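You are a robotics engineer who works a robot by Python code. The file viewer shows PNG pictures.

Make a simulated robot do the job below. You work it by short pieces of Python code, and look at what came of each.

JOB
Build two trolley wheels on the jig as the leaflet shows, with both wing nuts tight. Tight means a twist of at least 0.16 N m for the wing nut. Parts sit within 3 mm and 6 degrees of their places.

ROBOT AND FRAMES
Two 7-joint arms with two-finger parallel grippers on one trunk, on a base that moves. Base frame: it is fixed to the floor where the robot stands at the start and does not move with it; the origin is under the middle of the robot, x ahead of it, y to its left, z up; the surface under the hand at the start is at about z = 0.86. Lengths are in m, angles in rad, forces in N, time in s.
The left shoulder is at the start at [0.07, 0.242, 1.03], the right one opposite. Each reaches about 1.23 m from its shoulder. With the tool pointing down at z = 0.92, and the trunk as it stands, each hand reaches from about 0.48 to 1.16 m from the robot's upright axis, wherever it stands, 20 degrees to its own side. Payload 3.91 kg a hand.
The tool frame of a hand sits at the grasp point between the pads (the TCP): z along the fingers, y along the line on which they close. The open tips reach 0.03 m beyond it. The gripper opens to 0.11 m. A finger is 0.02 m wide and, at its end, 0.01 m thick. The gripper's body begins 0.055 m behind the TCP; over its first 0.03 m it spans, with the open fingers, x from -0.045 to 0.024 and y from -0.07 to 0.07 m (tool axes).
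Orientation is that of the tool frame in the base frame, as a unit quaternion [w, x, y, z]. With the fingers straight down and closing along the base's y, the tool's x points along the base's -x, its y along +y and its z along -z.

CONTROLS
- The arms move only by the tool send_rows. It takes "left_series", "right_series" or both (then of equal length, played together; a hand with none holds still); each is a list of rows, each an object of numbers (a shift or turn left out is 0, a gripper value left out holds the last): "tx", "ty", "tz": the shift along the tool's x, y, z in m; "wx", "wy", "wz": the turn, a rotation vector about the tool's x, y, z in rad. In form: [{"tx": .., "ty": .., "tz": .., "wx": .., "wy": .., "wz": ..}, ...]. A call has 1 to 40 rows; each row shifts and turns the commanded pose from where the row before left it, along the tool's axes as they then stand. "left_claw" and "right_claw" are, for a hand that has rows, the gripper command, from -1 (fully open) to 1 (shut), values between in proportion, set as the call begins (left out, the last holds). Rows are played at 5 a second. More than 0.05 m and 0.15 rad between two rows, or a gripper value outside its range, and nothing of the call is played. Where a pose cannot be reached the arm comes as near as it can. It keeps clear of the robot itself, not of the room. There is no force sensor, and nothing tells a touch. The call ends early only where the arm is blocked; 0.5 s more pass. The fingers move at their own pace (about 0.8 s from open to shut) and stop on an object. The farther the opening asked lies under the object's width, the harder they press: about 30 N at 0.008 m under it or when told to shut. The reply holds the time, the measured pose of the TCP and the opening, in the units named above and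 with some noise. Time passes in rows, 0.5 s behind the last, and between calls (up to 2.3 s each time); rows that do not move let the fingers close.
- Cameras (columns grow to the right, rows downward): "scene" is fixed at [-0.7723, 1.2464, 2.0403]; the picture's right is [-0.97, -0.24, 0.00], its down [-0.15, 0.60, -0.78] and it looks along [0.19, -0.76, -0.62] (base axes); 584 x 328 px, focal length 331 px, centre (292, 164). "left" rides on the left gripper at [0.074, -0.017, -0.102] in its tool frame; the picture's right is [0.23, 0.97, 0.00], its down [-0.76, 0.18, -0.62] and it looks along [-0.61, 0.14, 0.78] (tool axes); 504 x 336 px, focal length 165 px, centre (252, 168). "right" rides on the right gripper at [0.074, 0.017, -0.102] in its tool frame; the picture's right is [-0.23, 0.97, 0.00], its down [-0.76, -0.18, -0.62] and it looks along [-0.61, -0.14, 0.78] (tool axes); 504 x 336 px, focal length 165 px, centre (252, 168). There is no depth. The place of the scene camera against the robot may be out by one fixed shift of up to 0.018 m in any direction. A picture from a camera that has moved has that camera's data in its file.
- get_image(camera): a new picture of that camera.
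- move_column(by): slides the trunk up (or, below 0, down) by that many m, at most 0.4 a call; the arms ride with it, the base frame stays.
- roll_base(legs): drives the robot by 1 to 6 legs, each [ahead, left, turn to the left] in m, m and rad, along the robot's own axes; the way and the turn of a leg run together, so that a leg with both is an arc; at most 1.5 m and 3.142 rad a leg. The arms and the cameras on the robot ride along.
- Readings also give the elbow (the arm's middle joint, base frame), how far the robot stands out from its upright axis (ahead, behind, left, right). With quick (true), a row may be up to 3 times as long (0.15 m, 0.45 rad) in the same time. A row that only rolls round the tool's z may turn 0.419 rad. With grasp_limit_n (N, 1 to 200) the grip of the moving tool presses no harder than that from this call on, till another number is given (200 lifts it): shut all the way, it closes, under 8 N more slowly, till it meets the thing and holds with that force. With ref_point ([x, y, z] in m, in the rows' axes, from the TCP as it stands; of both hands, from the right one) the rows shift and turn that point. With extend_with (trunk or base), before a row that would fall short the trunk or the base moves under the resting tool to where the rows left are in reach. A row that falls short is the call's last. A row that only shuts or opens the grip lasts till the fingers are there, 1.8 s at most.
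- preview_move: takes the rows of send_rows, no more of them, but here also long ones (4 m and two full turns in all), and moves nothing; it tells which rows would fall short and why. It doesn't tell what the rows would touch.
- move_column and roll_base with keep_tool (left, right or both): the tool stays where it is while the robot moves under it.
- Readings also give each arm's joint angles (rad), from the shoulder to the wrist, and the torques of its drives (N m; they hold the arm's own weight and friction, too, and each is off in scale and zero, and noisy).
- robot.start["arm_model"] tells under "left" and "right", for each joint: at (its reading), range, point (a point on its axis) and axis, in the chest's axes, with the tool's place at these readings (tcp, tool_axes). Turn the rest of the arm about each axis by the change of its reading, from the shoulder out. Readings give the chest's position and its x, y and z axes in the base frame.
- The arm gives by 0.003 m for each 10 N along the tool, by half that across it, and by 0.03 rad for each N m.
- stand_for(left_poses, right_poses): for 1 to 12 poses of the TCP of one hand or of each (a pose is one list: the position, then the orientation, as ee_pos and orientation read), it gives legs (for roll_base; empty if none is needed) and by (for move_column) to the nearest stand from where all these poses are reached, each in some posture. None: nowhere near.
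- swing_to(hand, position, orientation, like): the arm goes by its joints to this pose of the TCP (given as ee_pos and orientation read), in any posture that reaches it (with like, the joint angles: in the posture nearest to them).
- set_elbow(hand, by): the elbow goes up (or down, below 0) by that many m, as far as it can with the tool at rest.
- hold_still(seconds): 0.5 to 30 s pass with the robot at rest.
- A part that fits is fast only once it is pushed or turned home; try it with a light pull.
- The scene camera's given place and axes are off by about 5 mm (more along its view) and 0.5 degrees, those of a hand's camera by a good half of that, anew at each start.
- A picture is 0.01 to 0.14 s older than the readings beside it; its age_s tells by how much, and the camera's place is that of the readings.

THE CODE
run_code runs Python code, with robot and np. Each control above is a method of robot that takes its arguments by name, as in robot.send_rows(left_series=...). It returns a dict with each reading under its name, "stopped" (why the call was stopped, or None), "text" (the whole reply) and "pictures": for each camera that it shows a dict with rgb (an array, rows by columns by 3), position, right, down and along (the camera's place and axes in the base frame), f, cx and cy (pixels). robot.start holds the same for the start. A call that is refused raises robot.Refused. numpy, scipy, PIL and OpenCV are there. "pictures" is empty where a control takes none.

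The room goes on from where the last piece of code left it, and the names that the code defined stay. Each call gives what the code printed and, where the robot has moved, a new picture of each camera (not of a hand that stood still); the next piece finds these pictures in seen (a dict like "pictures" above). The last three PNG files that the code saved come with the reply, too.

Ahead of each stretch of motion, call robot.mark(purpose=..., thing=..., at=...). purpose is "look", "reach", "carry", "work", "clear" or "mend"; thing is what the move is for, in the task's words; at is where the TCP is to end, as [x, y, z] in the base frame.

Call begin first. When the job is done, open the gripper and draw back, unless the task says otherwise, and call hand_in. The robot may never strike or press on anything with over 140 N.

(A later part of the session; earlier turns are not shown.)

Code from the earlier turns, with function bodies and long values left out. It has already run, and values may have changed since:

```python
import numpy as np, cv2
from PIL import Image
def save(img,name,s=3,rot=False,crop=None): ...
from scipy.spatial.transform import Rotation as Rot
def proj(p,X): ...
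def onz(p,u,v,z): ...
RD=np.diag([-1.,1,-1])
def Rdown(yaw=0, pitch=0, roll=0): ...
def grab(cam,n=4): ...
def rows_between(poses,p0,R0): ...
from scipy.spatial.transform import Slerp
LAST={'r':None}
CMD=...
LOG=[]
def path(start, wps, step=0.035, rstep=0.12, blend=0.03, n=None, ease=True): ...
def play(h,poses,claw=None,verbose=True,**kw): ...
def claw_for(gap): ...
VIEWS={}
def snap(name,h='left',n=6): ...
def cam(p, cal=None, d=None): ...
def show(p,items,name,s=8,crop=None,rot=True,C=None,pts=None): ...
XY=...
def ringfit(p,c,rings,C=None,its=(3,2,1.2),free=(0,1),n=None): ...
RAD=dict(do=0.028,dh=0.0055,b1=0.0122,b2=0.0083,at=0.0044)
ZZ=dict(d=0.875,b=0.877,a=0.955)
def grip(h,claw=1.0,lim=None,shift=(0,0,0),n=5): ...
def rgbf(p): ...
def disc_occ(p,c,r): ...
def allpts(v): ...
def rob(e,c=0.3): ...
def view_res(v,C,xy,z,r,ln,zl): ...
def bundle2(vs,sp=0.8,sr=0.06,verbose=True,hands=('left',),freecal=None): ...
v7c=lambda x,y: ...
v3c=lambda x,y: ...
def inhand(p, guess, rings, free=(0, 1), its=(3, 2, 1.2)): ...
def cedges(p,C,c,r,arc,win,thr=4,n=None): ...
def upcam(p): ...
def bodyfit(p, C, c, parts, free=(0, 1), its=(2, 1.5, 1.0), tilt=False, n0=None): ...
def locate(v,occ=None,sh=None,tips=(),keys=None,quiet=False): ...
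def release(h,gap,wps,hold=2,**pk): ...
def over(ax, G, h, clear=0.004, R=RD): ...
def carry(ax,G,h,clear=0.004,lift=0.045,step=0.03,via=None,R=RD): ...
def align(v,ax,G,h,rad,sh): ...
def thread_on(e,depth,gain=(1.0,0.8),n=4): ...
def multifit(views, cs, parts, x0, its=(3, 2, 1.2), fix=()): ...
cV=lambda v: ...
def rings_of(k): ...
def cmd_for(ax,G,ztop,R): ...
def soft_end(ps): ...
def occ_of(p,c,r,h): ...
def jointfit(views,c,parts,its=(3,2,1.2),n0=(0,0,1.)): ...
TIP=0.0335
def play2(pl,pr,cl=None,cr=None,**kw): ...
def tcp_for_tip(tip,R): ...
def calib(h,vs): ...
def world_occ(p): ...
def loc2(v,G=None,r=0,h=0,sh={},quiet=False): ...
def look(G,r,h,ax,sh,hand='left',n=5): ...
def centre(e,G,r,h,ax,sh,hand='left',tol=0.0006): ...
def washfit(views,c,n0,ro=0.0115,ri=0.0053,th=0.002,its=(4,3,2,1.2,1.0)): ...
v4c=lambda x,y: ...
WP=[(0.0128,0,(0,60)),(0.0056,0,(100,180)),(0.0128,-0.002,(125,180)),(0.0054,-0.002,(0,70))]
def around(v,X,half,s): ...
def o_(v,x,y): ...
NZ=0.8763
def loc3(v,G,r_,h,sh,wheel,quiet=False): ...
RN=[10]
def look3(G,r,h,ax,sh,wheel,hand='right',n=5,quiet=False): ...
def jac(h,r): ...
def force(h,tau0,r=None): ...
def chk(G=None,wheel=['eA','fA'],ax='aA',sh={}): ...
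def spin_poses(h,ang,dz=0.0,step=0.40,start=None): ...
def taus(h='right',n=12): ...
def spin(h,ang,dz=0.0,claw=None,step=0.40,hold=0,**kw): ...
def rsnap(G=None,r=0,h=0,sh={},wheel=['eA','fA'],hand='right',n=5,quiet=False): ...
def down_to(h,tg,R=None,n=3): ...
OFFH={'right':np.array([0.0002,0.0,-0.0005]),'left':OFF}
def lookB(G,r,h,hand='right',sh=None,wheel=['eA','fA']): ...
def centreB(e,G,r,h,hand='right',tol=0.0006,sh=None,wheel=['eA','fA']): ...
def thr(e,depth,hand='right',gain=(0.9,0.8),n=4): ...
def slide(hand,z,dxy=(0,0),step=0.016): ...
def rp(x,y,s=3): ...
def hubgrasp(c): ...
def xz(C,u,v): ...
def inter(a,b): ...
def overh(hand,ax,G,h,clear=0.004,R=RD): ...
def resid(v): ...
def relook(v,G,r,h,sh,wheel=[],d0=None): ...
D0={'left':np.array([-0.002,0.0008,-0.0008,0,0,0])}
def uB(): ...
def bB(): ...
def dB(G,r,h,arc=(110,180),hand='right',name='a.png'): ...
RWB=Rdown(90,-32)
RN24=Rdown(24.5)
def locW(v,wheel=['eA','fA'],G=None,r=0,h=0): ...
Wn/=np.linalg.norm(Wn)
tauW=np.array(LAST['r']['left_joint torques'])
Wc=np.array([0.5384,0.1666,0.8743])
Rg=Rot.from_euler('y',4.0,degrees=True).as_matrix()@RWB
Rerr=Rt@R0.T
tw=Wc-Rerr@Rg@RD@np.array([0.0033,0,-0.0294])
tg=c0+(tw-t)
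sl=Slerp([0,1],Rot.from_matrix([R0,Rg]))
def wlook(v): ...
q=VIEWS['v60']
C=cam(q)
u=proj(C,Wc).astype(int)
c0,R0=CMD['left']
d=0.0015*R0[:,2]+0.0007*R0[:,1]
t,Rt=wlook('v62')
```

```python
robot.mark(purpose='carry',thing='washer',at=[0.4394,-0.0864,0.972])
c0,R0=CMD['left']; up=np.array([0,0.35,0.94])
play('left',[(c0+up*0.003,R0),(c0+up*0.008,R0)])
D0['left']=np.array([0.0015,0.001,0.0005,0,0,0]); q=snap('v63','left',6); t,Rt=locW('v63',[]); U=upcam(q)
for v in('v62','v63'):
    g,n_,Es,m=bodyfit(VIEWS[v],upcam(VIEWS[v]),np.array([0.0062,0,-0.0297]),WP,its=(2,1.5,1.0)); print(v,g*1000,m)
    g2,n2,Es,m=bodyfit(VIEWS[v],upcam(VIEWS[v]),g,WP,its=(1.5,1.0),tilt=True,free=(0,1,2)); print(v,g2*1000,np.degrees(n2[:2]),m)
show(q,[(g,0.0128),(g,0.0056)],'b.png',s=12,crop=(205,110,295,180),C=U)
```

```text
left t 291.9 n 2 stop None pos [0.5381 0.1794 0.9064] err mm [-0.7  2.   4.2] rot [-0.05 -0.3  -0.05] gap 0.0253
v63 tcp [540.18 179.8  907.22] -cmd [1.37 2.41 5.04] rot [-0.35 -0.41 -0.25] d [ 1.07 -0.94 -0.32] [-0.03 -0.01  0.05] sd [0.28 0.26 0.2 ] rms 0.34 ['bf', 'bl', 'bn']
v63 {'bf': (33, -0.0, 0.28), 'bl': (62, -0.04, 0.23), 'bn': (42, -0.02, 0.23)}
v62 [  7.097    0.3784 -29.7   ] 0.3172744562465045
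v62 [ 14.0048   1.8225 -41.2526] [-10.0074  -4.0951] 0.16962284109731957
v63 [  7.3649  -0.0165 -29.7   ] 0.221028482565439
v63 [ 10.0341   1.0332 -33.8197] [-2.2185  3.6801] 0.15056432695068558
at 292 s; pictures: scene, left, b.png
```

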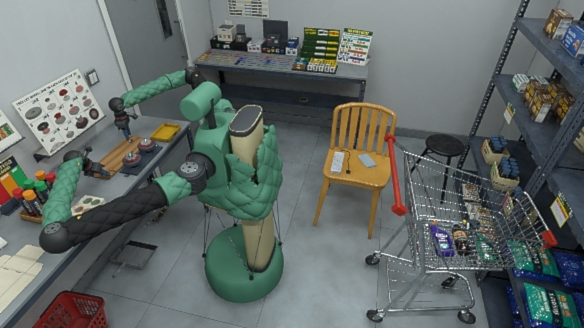

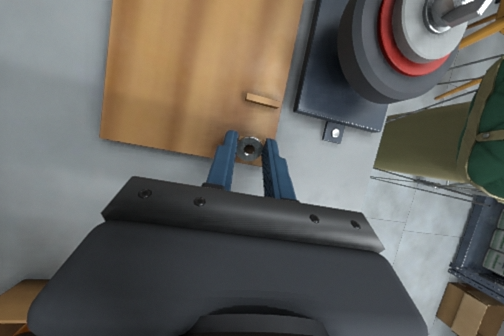

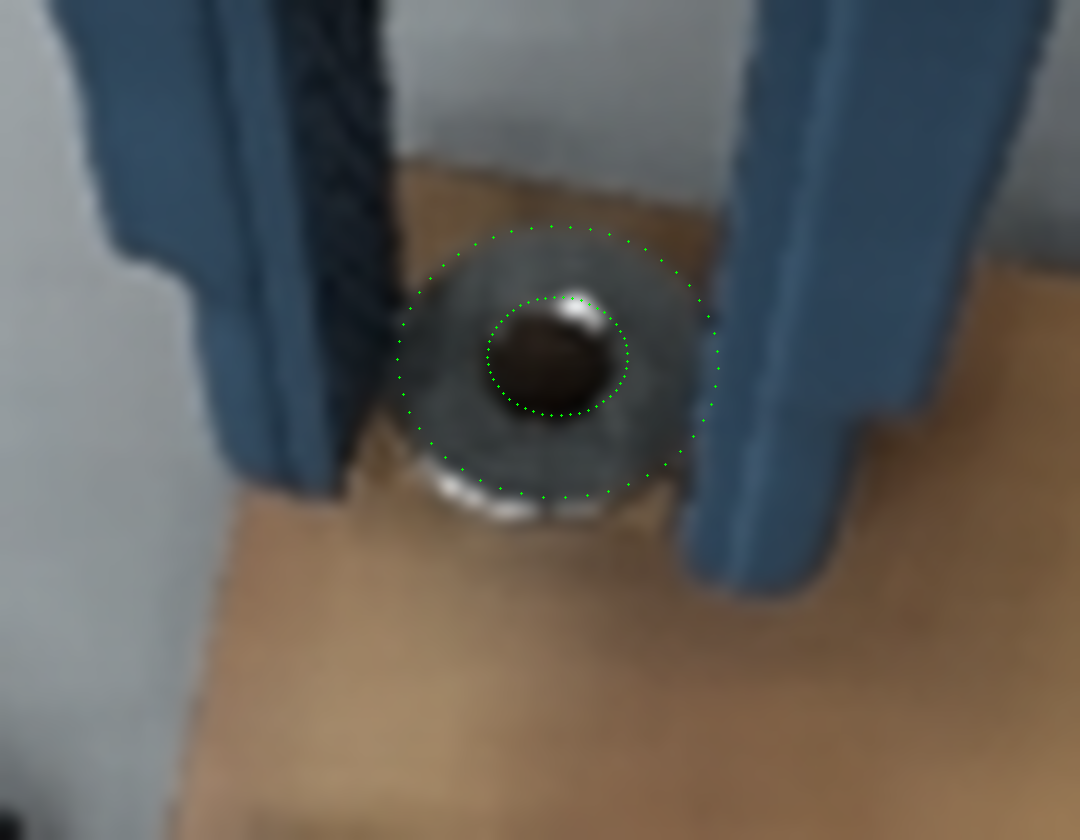

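```python
GW2=np.array([0.0073,0.0002,-0.0298])
p,t,Rt=rsnap(wheel=[]); C=cam(p); resid('r%d'%(RN[0]-1))
c,n_,Es,m=bodyfit(p,C,np.r_[XY['n1'],NZ],[(0.0104,0,(20,70)),(0.0053,0,(0,180))],its=(2.5,1.5,1.0)); print(c*1000,m,'rel',(c-t)*1000)
u=proj(C,c).astype(int)
wing=lambda a:[c+[s*r*np.cos(np.radians(a)),s*r*np.sin(np.radians(a)),z] for s in(-1,1) for r,z in((0.0235,0.0135),(0.016,0.0135),(0.0104,0))]
show(p,[(c,0.0104),(c,0.0053)],'a.png',s=14,crop=(u[0]-32,u[1]-32,u[0]+32,u[1]+38),pts=proj(C,np.array(wing(2))))
```

```text
r89 tcp [ 606.85 -151.35  936.2 ] -cmd [ 0.45 -0.65  0.2 ] rot [ 0.05 -0.    0.08] d [-1.23 -0.46 -0.72] [ 0.13  0.04 -0.01] sd [0.29 0.33 0.36] rms 0.31 ['bf', 'bl', 'bn', 'br']
r89 {'bf': (44, 0.08, 0.29), 'bl': (31, 0.02, 0.08), 'bn': (62, -0.03, 0.19), 'br': (78, 0.01, 0.27)}
[ 607.8913 -150.576   876.3   ] 0.11661244003643684 rel [  1.042    0.7765 -59.9016]
at 292 s; pictures: a.png
```

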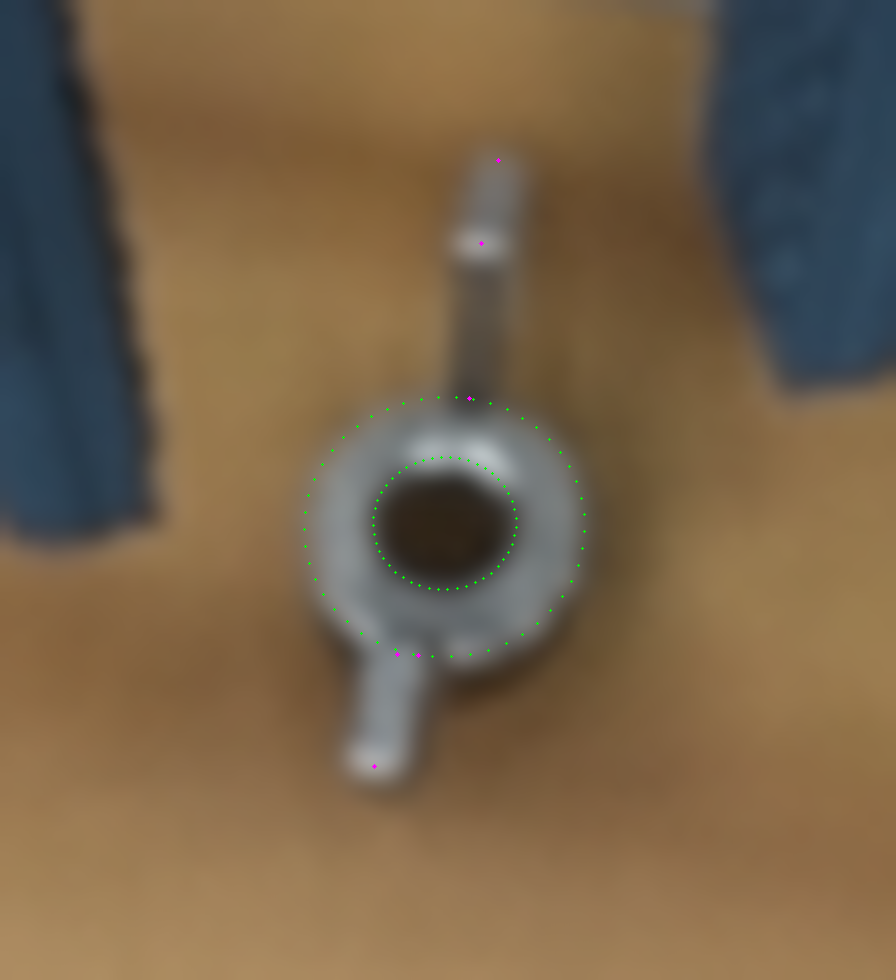

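```python
robot.mark(purpose='reach',thing='wing nut',at=[0.6079,-0.1506,0.902])
down_to('right',CMD['right'][0]+[0.0006,0.0007,-0.0338],n=4)
p,t,Rt=rsnap(wheel=[]); C=cam(p)
c,n_,Es,m=bodyfit(p,C,np.r_[0.6079,-0.1506,NZ],[(0.0104,0,(20,70)),(0.0053,0,(0,180))],its=(2.5,1.5,1.0)); print(c*1000,m,'rel',RD@Rt.T@(c-t)*1000); g0=RD@Rt.T@(c-t)
if np.hypot(*g0[:2])<0.0025:
    grip('right',1.0,20,n=3)
    p,t,Rt=rsnap(np.array([0,0,-0.026]),0.024,0.011,wheel=[]); U=upcam(p); g0[2]=(RD@Rt.T@(np.r_[c[:2],NZ]-t))[2]
    GN2,n_,Es,m=bodyfit(p,U,g0,[(0.0104,0,(20,60)),(0.0053,0,(0,180))],its=(2,1.5,1.0)); print(GN2*1000,m,LAST['r']['right_joint torques'])
    show(p,[(GN2,0.0104),(GN2,0.0053)],'a.png',s=12,crop=(220,105,295,180),C=U)
```

```text
right t 292.9 n 4 stop None pos [ 0.6097 -0.1532  0.9007] err mm [ 2.7 -3.2 -1.5] rot [ 0.02 -0.11  0.1 ] gap 0.0373
r90 tcp [ 608.2  -151.9   901.58] -cmd [ 1.2  -1.9  -0.62] rot [0.04 0.05 0.06] d [-0.99 -0.66 -0.37] [ 0.1   0.04 -0.02] sd [0.25 0.27 0.32] rms 0.32 ['bf', 'bl', 'bn', 'br']
[ 607.8065 -150.4524  876.3   ] 0.2662825945438647 rel [  0.2626   1.4557 -25.2822]
right t 294.5 n 3 stop None pos [ 0.6094 -0.1527  0.901 ] err mm [ 2.4 -2.7 -1.2] rot [ 0.02 -0.11  0.1 ] gap 0.019
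r91 tcp [ 608.12 -151.61  901.76] -cmd [ 1.12 -1.61 -0.44] rot [-0.2  -0.14  0.09] d [-1.1  -0.78 -1.67] [ 0.08  0.05 -0.08] sd [0.28 0.39 0.48] rms 0.41 ['bf', 'bl', 'bn', 'br']
[  0.9249   0.7534 -25.4562] 0.24550908446944147 [29.29, -6.14, 10.93, -6.27, 0.0, -1.13, -0.13]
at 295 s; pictures: scene, right, a.png
```

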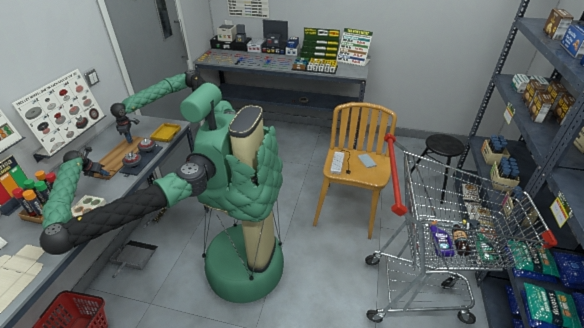

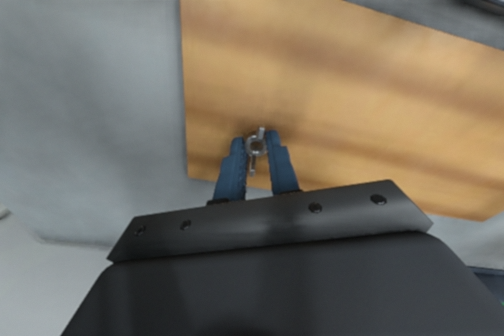

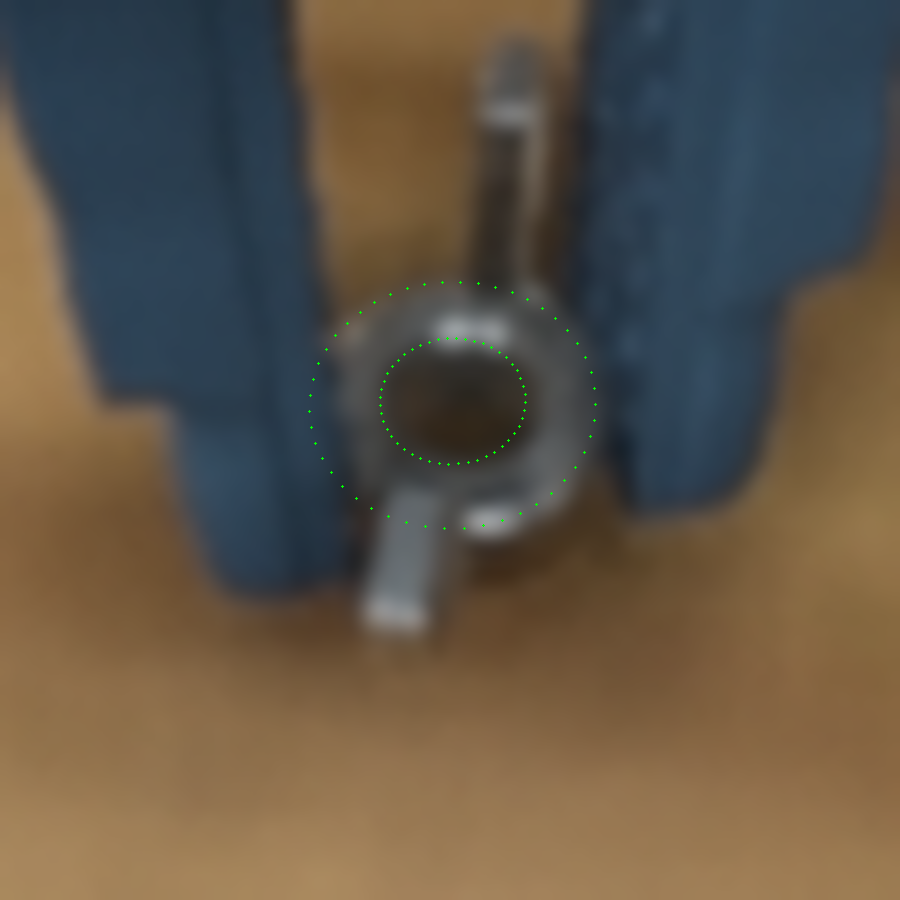

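```python
R90=Rdown(90); OFFH['left']=np.array([0.001,0.002,0.002])
tgW=overh('left','aB',GW2,0.0025,0.007,R90); c0,R0=CMD['left']; sl=Slerp([0,1],Rot.from_matrix([R0,R90]))
pl=soft_end(path(CMD['left'],[(c0+[0,0.004,0.04],sl(0.1).as_matrix()),(np.array([0.52,0.11,1.005]),sl(0.6).as_matrix()),(tgW+[0.025,0.07,0.014],R90),(tgW+[0.006,0.018,0.008],R90),(tgW,R90)],step=0.026,rstep=0.1,blend=0.025))
R37=Rdown(37); c1=CMD['right'][0]
pr=path(CMD['right'],[(c1+[0,-0.004,0.04],RN24),(np.array([0.62,-0.215,0.975]),R37)],step=0.022,blend=0.025)
prr=pr+[pr[-1]]*(len(pl)-len(pr))
pv=robot.preview_move(left_series=rows_between(pl+[(tgW-[0,0,0.033],R90)],*CMD['left']),right_series=rows_between(prr+[prr[-1]],*CMD['right']))['text']; print(len(pl),len(pr),tgW,pv)
if pv.startswith('every'):
    robot.mark(purpose='carry',thing='washer',at=[0.4394,-0.0937,0.972])
    play2(pl,pr)
    q=snap('v64','left',6); save(q['rgb'],'a.png',s=3,rot=True)
```

```text
16 7 [ 0.4386 -0.0957  0.9997] every row is in reach
left t 298.9 n 16 stop None pos [ 0.4372 -0.094   1.0034] err mm [-1.4  1.7  3.7] rot [-0.08  0.24  0.  ] gap 0.0253
right t 298.9 n 16 stop None pos [ 0.6209 -0.2163  0.972 ] err mm [ 0.9 -1.3 -3. ] rot [-0.36 -0.   -0.17] gap 0.019
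at 299 s; pictures: scene, right, left, a.png
```

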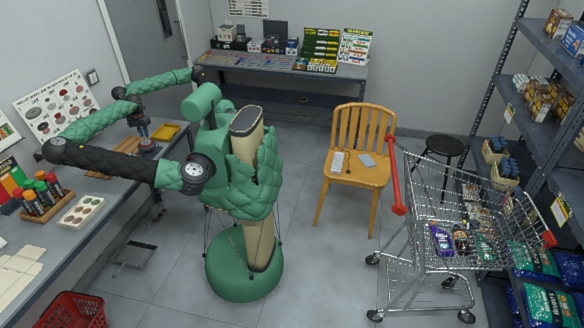

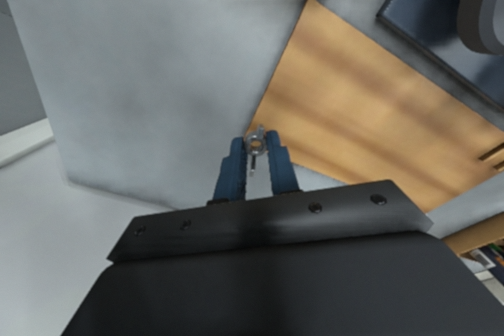

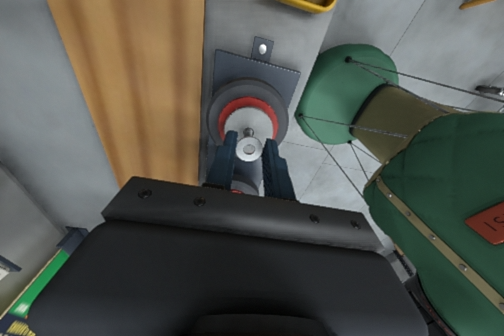

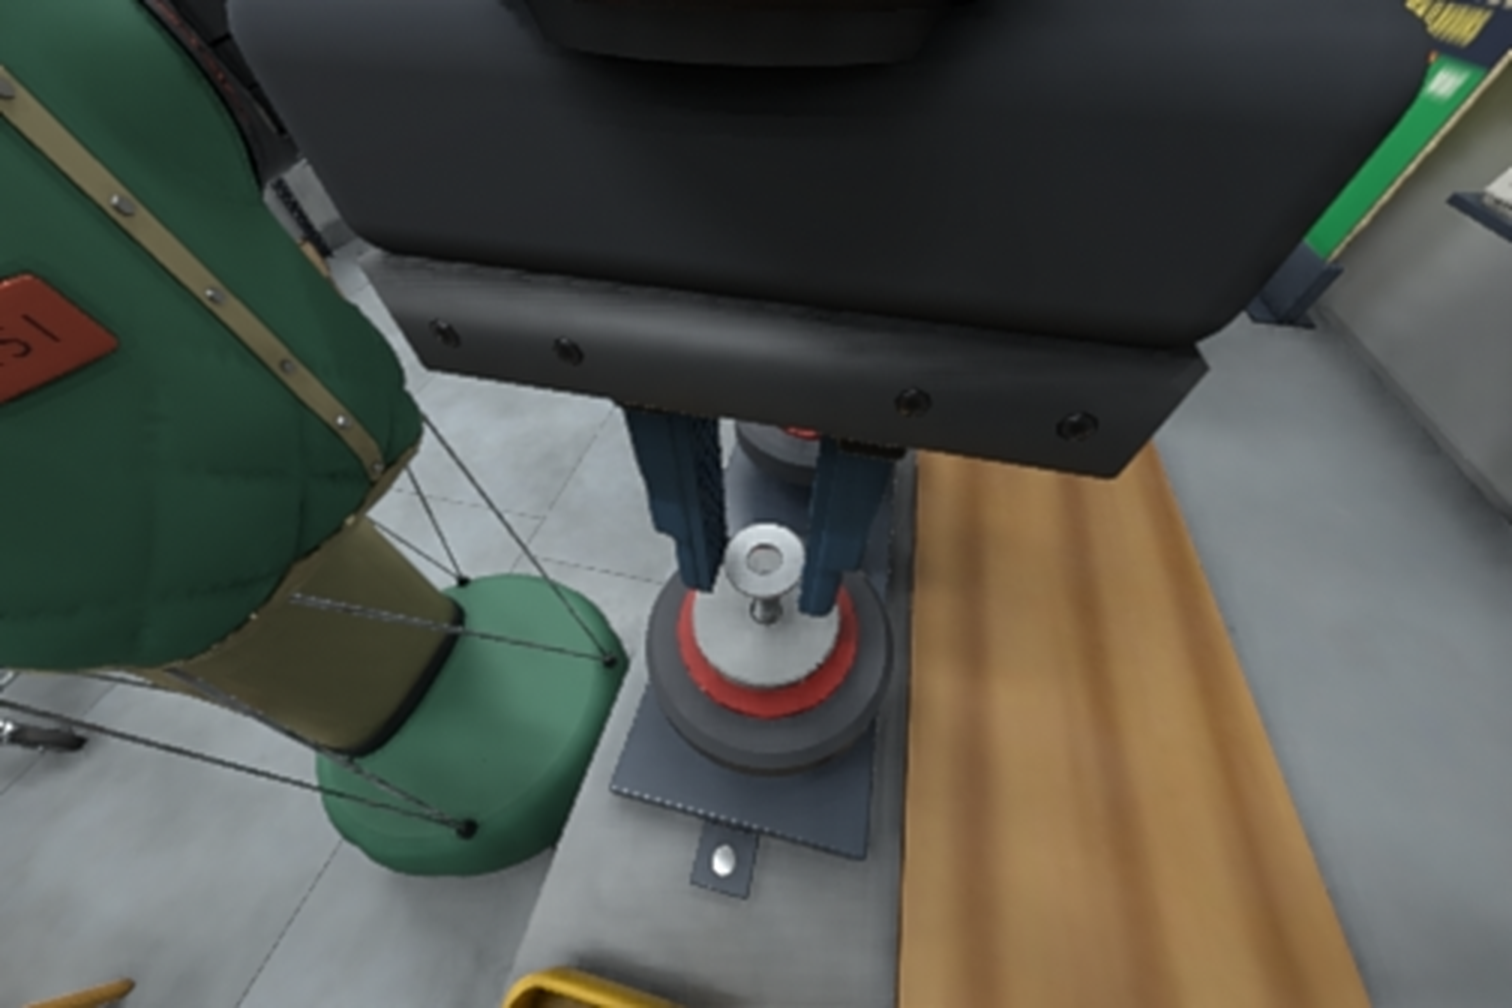

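```python
p=VIEWS['r88']; C=cam(p); tipoff=np.array([0.4406,-0.0867])-np.array(XY['aB'])
for k,z in(('eB',ZZ['e']),('fB',ZZ['f'])):
    c,Es,m=ringfit(p,np.array([0.441,-0.0865,z]),rings_of(k)); XY[k]=tuple(c[:2]-tipoff); print(k,XY[k],m)
def wB(v,G):
    D0['left']=np.zeros(6); t,Rt=loc3(v,G,0.013,0.0025,{},['eB','fB']); resid(v); q=VIEWS[v]; C=cam(q); U=upcam(q)
    g,n_,Es,m=bodyfit(q,U,G,WP,its=(2,1.5,1.0)); g2,n2,Es,m2=bodyfit(q,U,g,WP,its=(1.5,1.0),tilt=True,free=(0,1,2)); print('inhand',g*1000,m,g2*1000,np.degrees(n2[:2]),m2)
    e=t+Rt@RD@g-[0,0,0.0025]-np.r_[XY['aB'],ZZ['a']]; print('hole-axle',(e*1000).round(2),LAST['r']['left_joint torques'])
    X=np.r_[XY['aB'],ZZ['a']]; u=proj(C,X).astype(int)
    show(q,[(t+Rt@RD@g,0.0128),(t+Rt@RD@g,0.0056),(X,0.0044),(np.r_[XY['aB'],0.937],0.0047),(np.r_[XY['eB'],ZZ['e']],RAD['ed'])],'a.png',s=13,crop=(u[0]-35,u[1]-40,u[0]+35,u[1]+30))
    return e,t,Rt,g
e,t,Rt,g=wB('v64',GW2)
for v in('w49','w50','w51'):
    q=VIEWS[v]; g1,n2,Es,m2=bodyfit(q,upcam(q),np.array([0.001,0,-0.028]),WP,its=(3,2,1.5,1.0),tilt=True,free=(0,1,2)); print(v,g1*1000,np.degrees(n2[:2]),m2)
```

```text
eB (np.float64(0.43933713433769955), np.float64(-0.08606663821046559)) 0.2008098851219699
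fB (np.float64(0.440280399096431), np.float64(-0.0867312636101444)) 0.5631417521562532
v64 tcp [ 439.01  -92.98 1003.77] -cmd [0.41 2.72 4.11] rot [-0.23  0.19 -0.35] d [ 1.49 -0.57 -1.49] [-0.   -0.03 -0.11] sd [0.27 0.22 0.33] rms 0.37 ['eB', 'fB', 'bf', 'pf']
v64 {'eB': [(98, -0.1, 0.26)], 'fB': [(122, 0.15, 0.21)], 'bf': (71, 0.01, 0.14), 'pf': (25, -0.21, 0.28)}
inhand [  7.6101   0.1453 -29.8   ] 0.24707613144278356 [  9.5197   0.8871 -33.3731] [-6.6297  3.2521] 0.13168515031259204
hole-axle [-0.58  0.92  9.08] [45.87, -1.11, 14.35, -5.25, 0.34, 0.29, 0.06]
w49 [  1.4107   0.4306 -26.7032] [-2.5801 -8.7612] 0.08821203969114458
w50 [  1.695    0.495  -26.8764] [ -8.684  -16.8803] 0.1760050767365911
w51 [  3.2854   0.5709 -30.394 ] [-3.841  -0.2099] 0.09401225692533698
at 299 s; pictures: a.png
```

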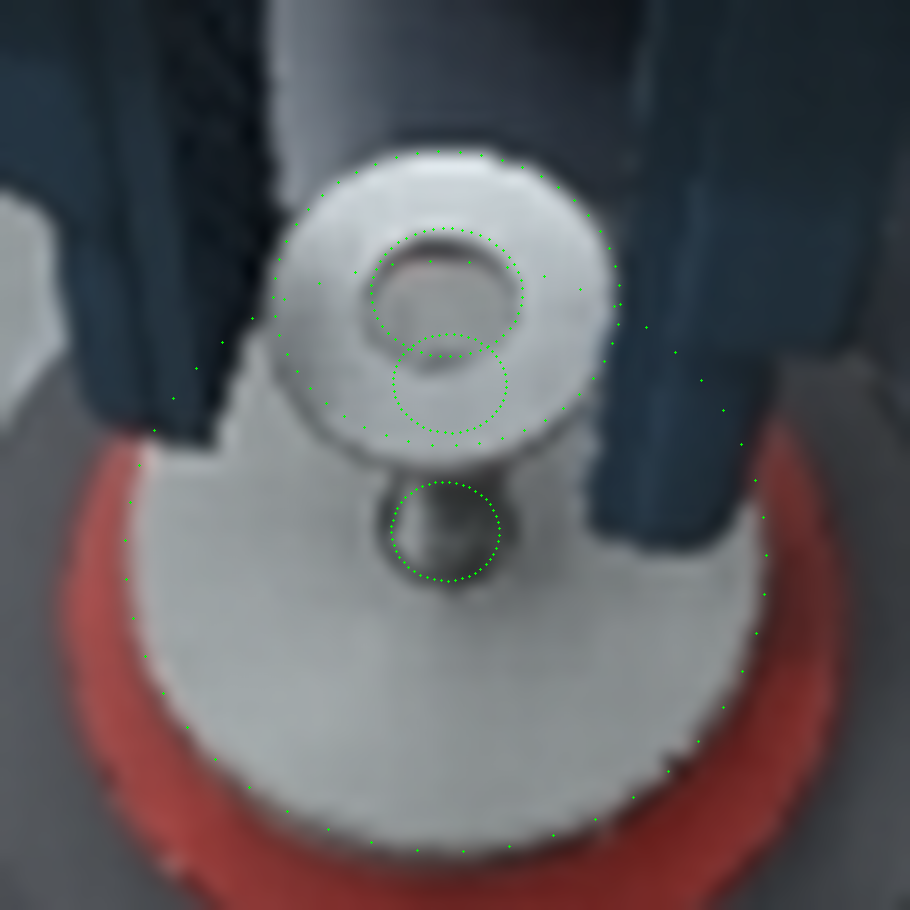

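```python
GW2=np.array([0.0075,0.0006,-0.0302]); c0,R0=CMD['left']
play('left',[(c0+[0.0009,-0.0008,-0.004],R90),(c0+[0.0009,-0.0008,-0.0065],R90)])
snap('v65','left',6); e,t,Rt,g=wB('v65',GW2); print((t+Rt@RD@GW2-[0,0,0.0025]-np.r_[XY['aB'],ZZ['a']])*1000)
```

```text
left t 299.7 n 2 stop None pos [ 0.4378 -0.0938  0.9961] err mm [-1.7  2.7  2.9] rot [0.   0.16 0.  ] gap 0.0253
v65 tcp [439.16 -93.72 996.44] -cmd [-0.34  2.78  3.27] rot [-0.21  0.16 -0.29] d [ 0.56  0.06 -1.24] [ 0.02 -0.04 -0.08] sd [0.26 0.22 0.35] rms 0.35 ['eB', 'fB', 'bf', 'pf']
v65 {'eB': [(88, -0.05, 0.28)], 'fB': [(120, 0.09, 0.22)], 'bf': (72, -0.01, 0.17), 'pf': (27, -0.22, 0.22)}
inhand [  7.8146   0.4234 -30.2   ] 0.20253302739292295 [  8.7169   0.7871 -32.1641] [-5.3589  2.0495] 0.14769551278540416
hole-axle [-0.71  0.38  1.35] [45.01, -0.29, 14.45, -5.47, 0.36, 0.23, 0.02]
[-0.8856  0.0691  1.3479]
at 300 s; pictures: scene, left, a.png
```

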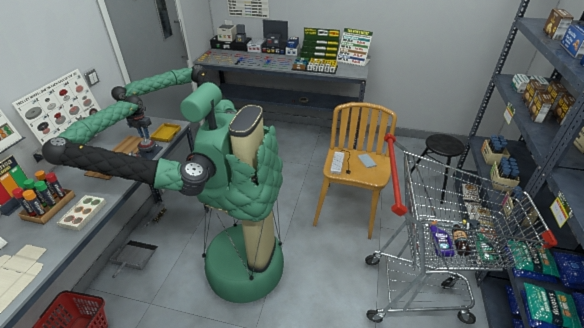

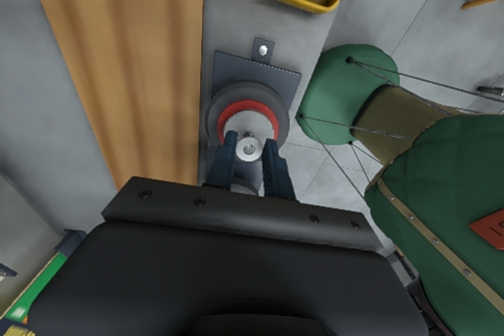

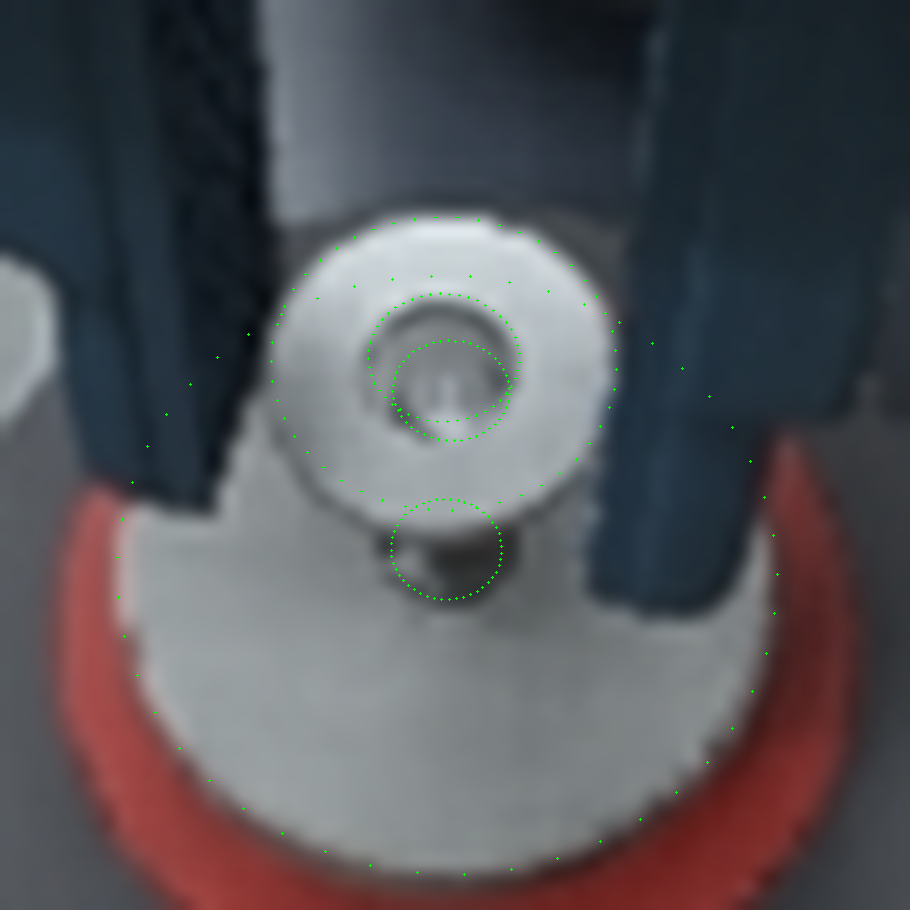

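```python
c0,R0=CMD['left']
play('left',[(c0+[0.0008,-0.0001,0],R90),(c0+[0.0008,-0.0001,-0.0012],R90),(c0+[0.0008,-0.0001,-0.0035],R90),(c0+[0.0008,-0.0001,-0.006],R90)])
snap('v66','left',6); e,t,Rt,g=wB('v66',GW2); print((t+Rt@RD@GW2-[0,0,0.0025]-np.r_[XY['aB'],ZZ['a']])*1000)
```

```text
left t 301.0 n 4 stop None pos [ 0.4382 -0.094   0.9911] err mm [-2.1  2.6  3.9] rot [0.   0.32 0.  ] gap 0.0253
v66 tcp [439.66 -93.77 991.39] -cmd [-0.64  2.83  4.23] rot [-0.25  0.18 -0.35] d [ 0.73  0.28 -0.73] [ 0.02 -0.08 -0.13] sd [0.3  0.23 0.37] rms 0.38 ['eB', 'fB', 'bf', 'pf']
v66 {'eB': [(94, -0.01, 0.35)], 'fB': [(120, 0.08, 0.17)], 'bf': (70, -0.01, 0.16), 'pf': (25, -0.29, 0.26)}
inhand [  7.5261   0.7279 -30.2   ] 0.1645837229611858 [  4.515    0.5723 -25.581 ] [0.2523 6.0834] 0.14216908914685342
hole-axle [-0.51  0.02 -3.7 ] [45.02, -1.29, 13.87, -5.01, 0.23, 0.08, 0.04]
[-0.3861 -0.0049 -3.6995]
at 301 s; pictures: scene, left, a.png
```

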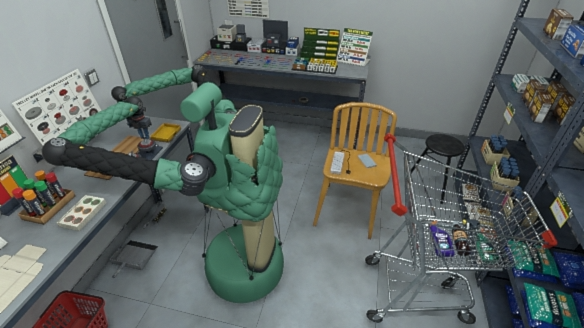

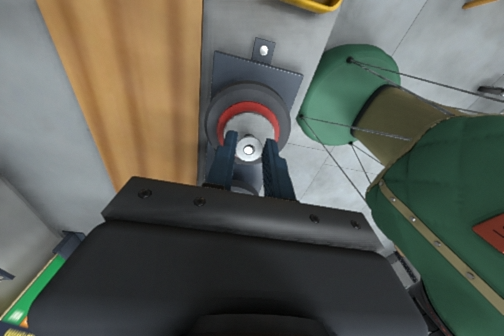

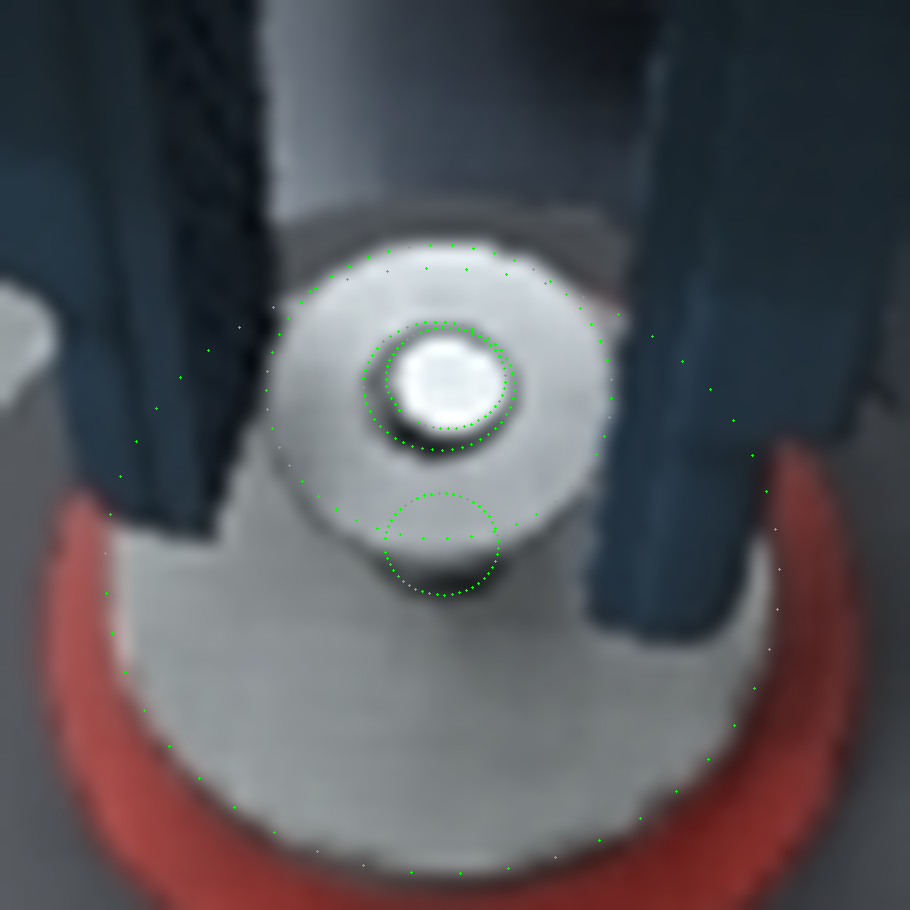

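```python
c0,R0=CMD['left']; tau0=np.array(LAST['r']['left_joint torques'])
slide('left',c0[2]-0.0192,(0.0006,0),step=0.008); print(force('left',tau0))
snap('v67','left',6); e,t,Rt,g=wB('v67',GW2); Image.open('a.png').save('b.png')
if t[2]<0.976:
    robot.mark(purpose='clear',thing='washer',at=[0.45,-0.06,1.012])
    c0,R0=CMD['left']
    release('left',0.042,[(c0+[0,0,0.034],R90),(c0+[0.008,0.022,0.042],R90)],step=0.022,blend=0.012)
    q=snap('v68','left',6); t,Rt=loc3('v68',None,0,0,{},['eB','fB']); C=cam(q)
    c,n2,Es,m=bodyfit(q,C,np.r_[XY['aB'],0.9395],[(0.0128,0,(30,80)),(0.0128,-0.002,(100,180))],its=(2,1.5,1.0)); print('washer',c*1000,m)
    u=proj(C,c).astype(int); show(q,[(c,0.0128),(np.r_[XY['aB'],ZZ['a']],0.0044)],'a.png',s=13,crop=(u[0]-35,u[1]-35,u[0]+35,u[1]+35))
```

```text
left t 302.3 n 5 stop None pos [ 0.437  -0.0938  0.9719] err mm [-3.9  2.8  3.9] rot [0. 0. 0.] gap 0.0122
[-3.8551  0.4141  1.1286]
v67 tcp [438.91 -93.5  971.91] -cmd [-1.99  3.1   3.94] rot [-0.2  -0.07 -0.3 ] d [ 1.2  -0.03 -1.22] [ 0.03  0.01 -0.03] sd [0.19 0.2  0.28] rms 0.37 ['eB', 'fB', 'bf', 'pf']
v67 {'eB': [(119, -0.09, 0.33)], 'fB': [(146, 0.05, 0.26)], 'bf': (71, 0.02, 0.26), 'pf': (16, -0.07, 0.29)}
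inhand [  8.081    0.0557 -30.2   ] 0.3520249044791789 [  5.5649  -0.3443 -25.5609] [-2.0952 12.9158] 0.10366862884196099
hole-axle [ -0.46   0.88 -23.19] [44.5, -0.7, 13.37, -6.72, -0.53, 0.1, -0.01]
left t 304.4 n 6 stop None pos [ 0.4495 -0.0744  1.0139] err mm [0.6 0.2 3.9] rot [-0.08  0.08 -0.24] gap 0.0423
v68 tcp [ 449.99  -72.9  1014.27] -cmd [1.09 1.7  4.31] rot [-0.39  0.01 -0.43] d [ 0.76  0.59 -0.62] [-0.12 -0.09 -0.02] sd [0.29 0.35 0.27] rms 0.36 ['eB', 'fB', 'bf', 'pf', 'pr']
washer [438.9994 -87.4254 939.5   ] 0.2147176398424397
at 304 s; pictures: scene, left, b.png, a.png
```

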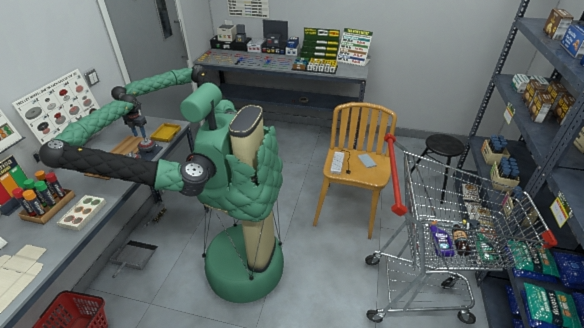

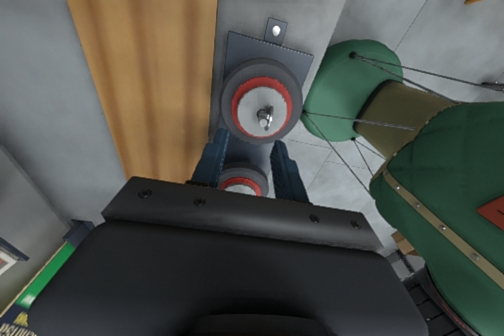

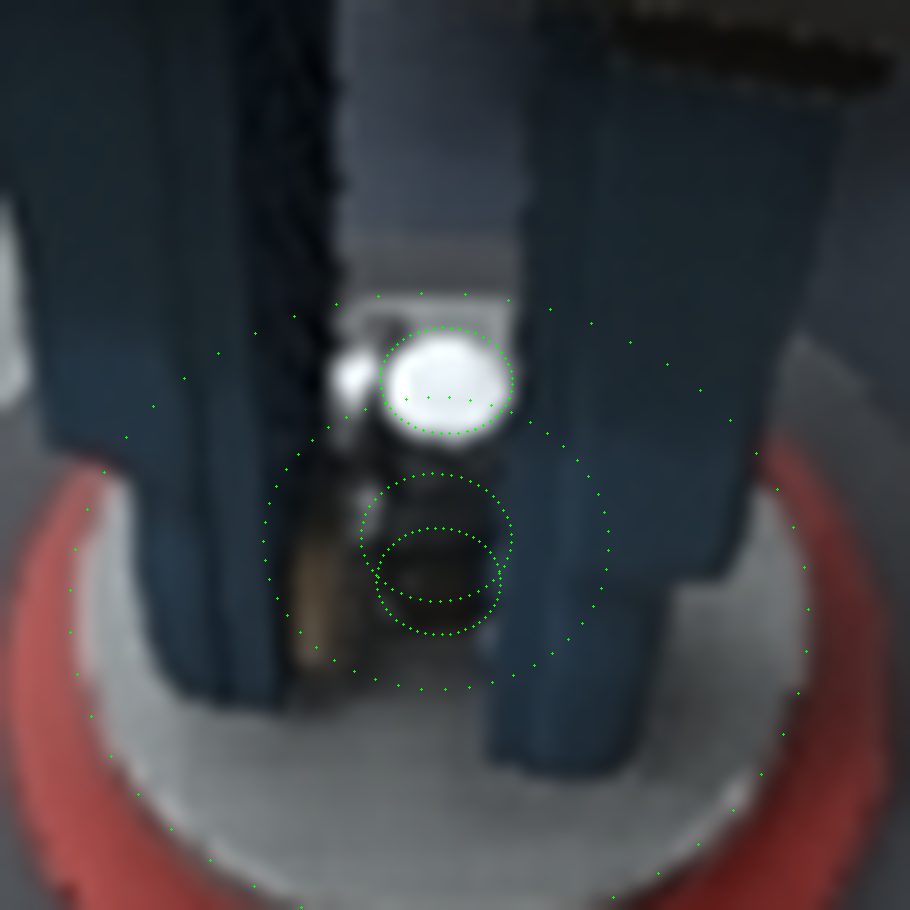

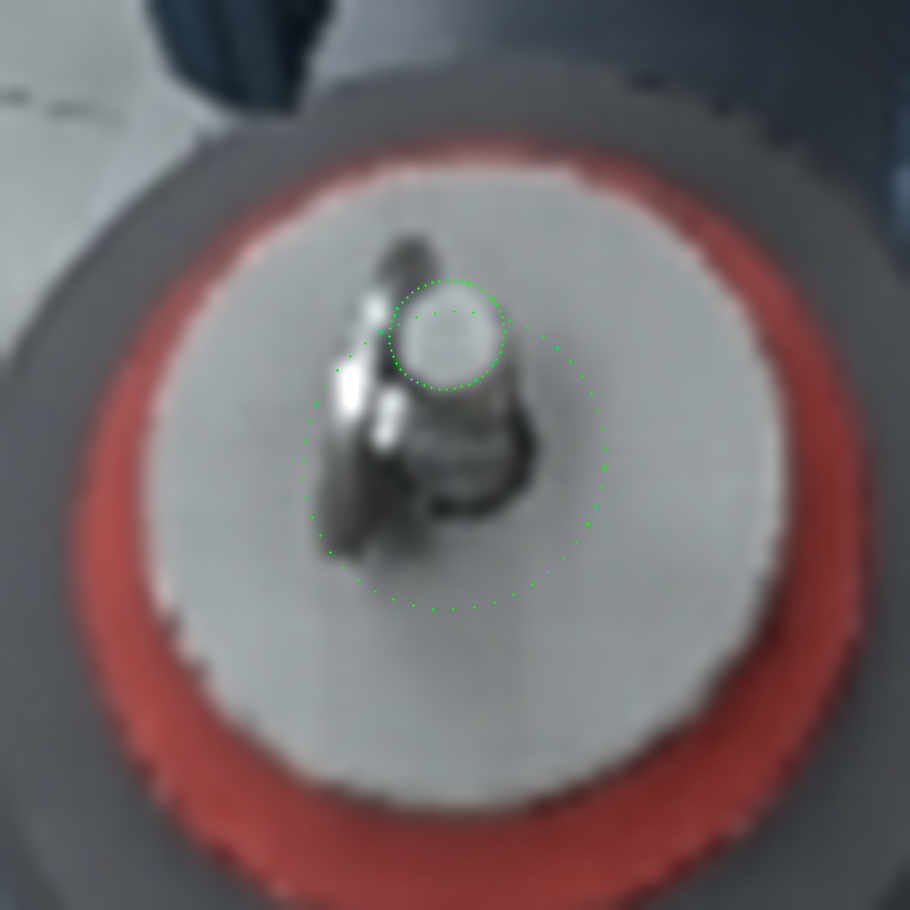

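```python
q=snap('v69','left',10); D0['left']=np.zeros(6); t,Rt=loc3('v69',None,0,0,{},['eB','fB']); C=cam(q); print(C['position'])
u=proj(C,np.r_[XY['aB'],0.95]).astype(int); print(u)
g=q['rgb'][u[1]-25:u[1]+25,u[0]-20:u[0]+25]; im=cv2.resize(g,None,fx=20,fy=20,interpolation=cv2.INTER_CUBIC)[::-1,::-1]; Image.fromarray(np.ascontiguousarray(im)).save('a.png')
p=snap('r%d'%RN[0],'right',8); RN[0]+=1; save(p['rgb'],'b.png',s=8,rot=True,crop=(400,0,504,90)); print(proj(cam(p),np.r_[XY['aB'],0.95]))
sc,_=grab('scene',8); print(proj(sc,np.r_[XY['aB'],0.95])); save(sc['rgb'],'c.png',s=14,crop=(120,115,180,170))
```

```text
v69 tcp [ 450.01  -72.88 1014.3 ] -cmd [1.11 1.72 4.34] rot [-0.4   0.02 -0.42] d [ 0.79  0.61 -0.58] [-0.13 -0.09 -0.01] sd [0.29 0.36 0.27] rms 0.36 ['eB', 'fB', 'bf', 'pf', 'pr']
[ 0.4656 -0.1495  1.1192]
[262 118]
[720.7097 -89.7963]
[143.8522 141.585 ]
at 304 s; pictures: a.png, b.png, c.png
```

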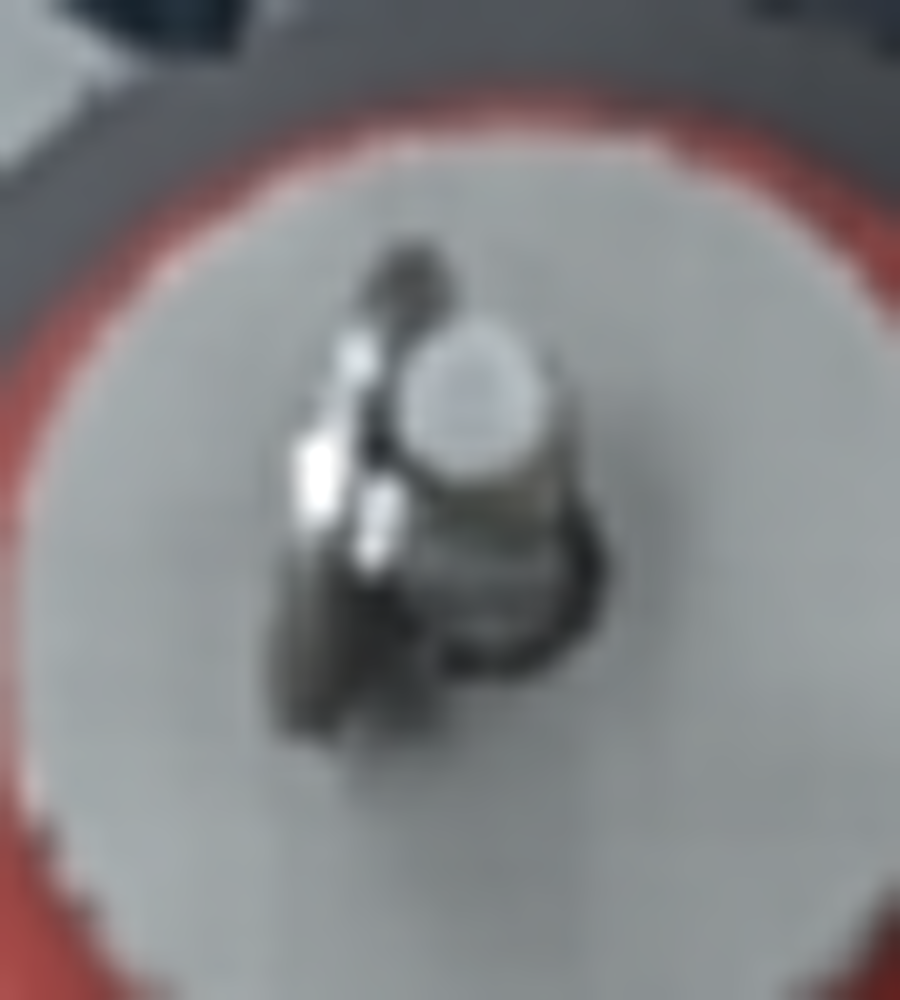

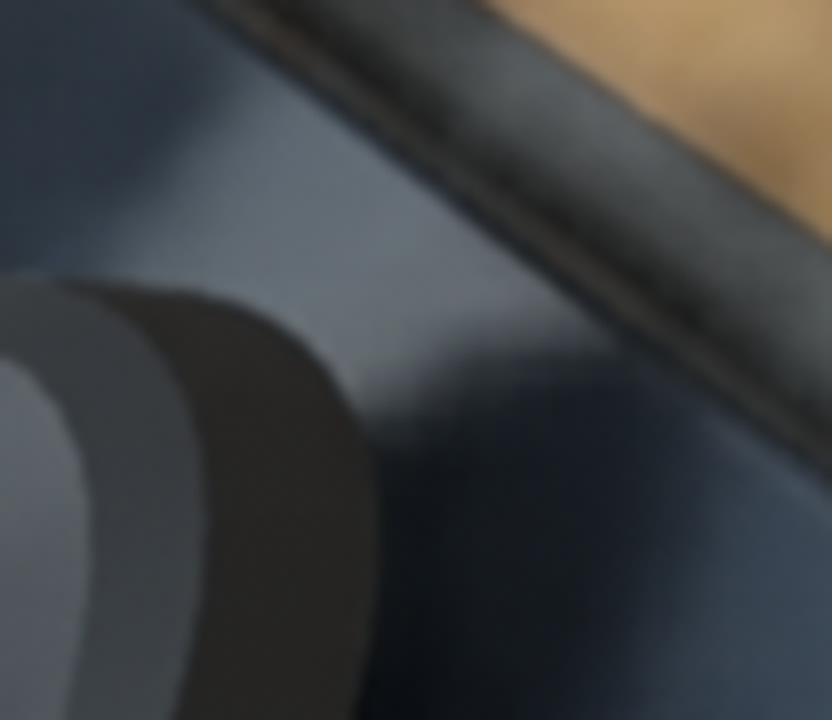

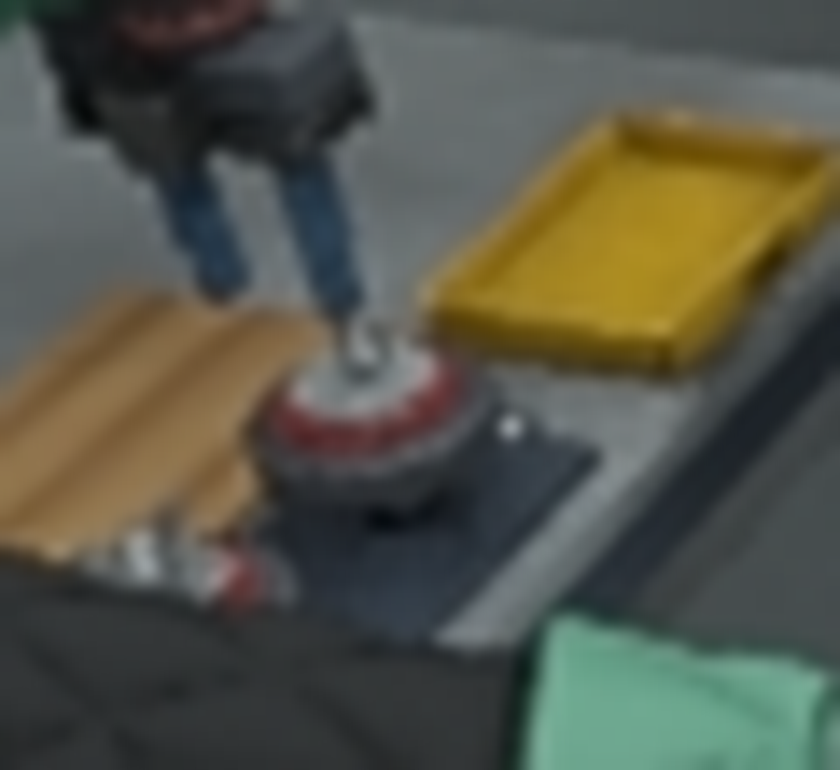

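```python
q=VIEWS['v69']; C=cam(q); u=np.array([262,118]); px=lambda x,y:(u[0]+20-x/20,u[1]+25-y/20)
def ring(c,n,r,N=48):
    n=np.array(n,float); n/=np.linalg.norm(n); e1=np.cross([0,0,1.],n); e1/=np.linalg.norm(e1); e2=np.cross(n,e1); a=np.linspace(0,2*np.pi,N,endpoint=False)
    return np.array(c)+r*(np.cos(a)[:,None]*e1+np.sin(a)[:,None]*e2)
def wmodel(c,n,ro=0.0128,ri=0.0055,th=0.0025):
    n=np.array(n,float)/np.linalg.norm(n); return np.concatenate([ring(np.array(c)+s*th/2*n,n,r,N) for s in(-1,1) for r,N in((ro,48),(ri,20))])
for nm,(x,y),z in(('far',(412,242),0.954),('near',(308,743),0.944),('top',(318,478),0.9615),('left',(272,640),0.955)): print(nm,onz(C,*px(x,y),z)*1000)
tiles=[]
for c,n in(([0.4332,-0.0865,0.949],[-1,0,0]),([0.4325,-0.0865,0.949],[-1,0.05,0.1]),([0.432,-0.087,0.949],[-1,0.0,-0.1])):
    im=cv2.resize(q['rgb'][u[1]-25:u[1]+25,u[0]-20:u[0]+25],None,fx=12,fy=12,interpolation=cv2.INTER_CUBIC).copy()
    for w in (proj(C,wmodel(c,n))-[u[0]-20,u[1]-25])*12-0.5: cv2.circle(im,(int(round(w[0])),int(round(w[1]))),1,(0,255,0),-1)
    tiles.append(im[::-1,::-1])
Image.fromarray(np.hstack(tiles)).save('a.png')
```

```text
far [438.0745 -74.1365 954.    ]
near [438.3406 -98.1649 944.    ]
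top [438.0191 -90.7972 961.5   ]
left [436.9186 -96.9248 955.    ]
at 304 s; pictures: a.png
```

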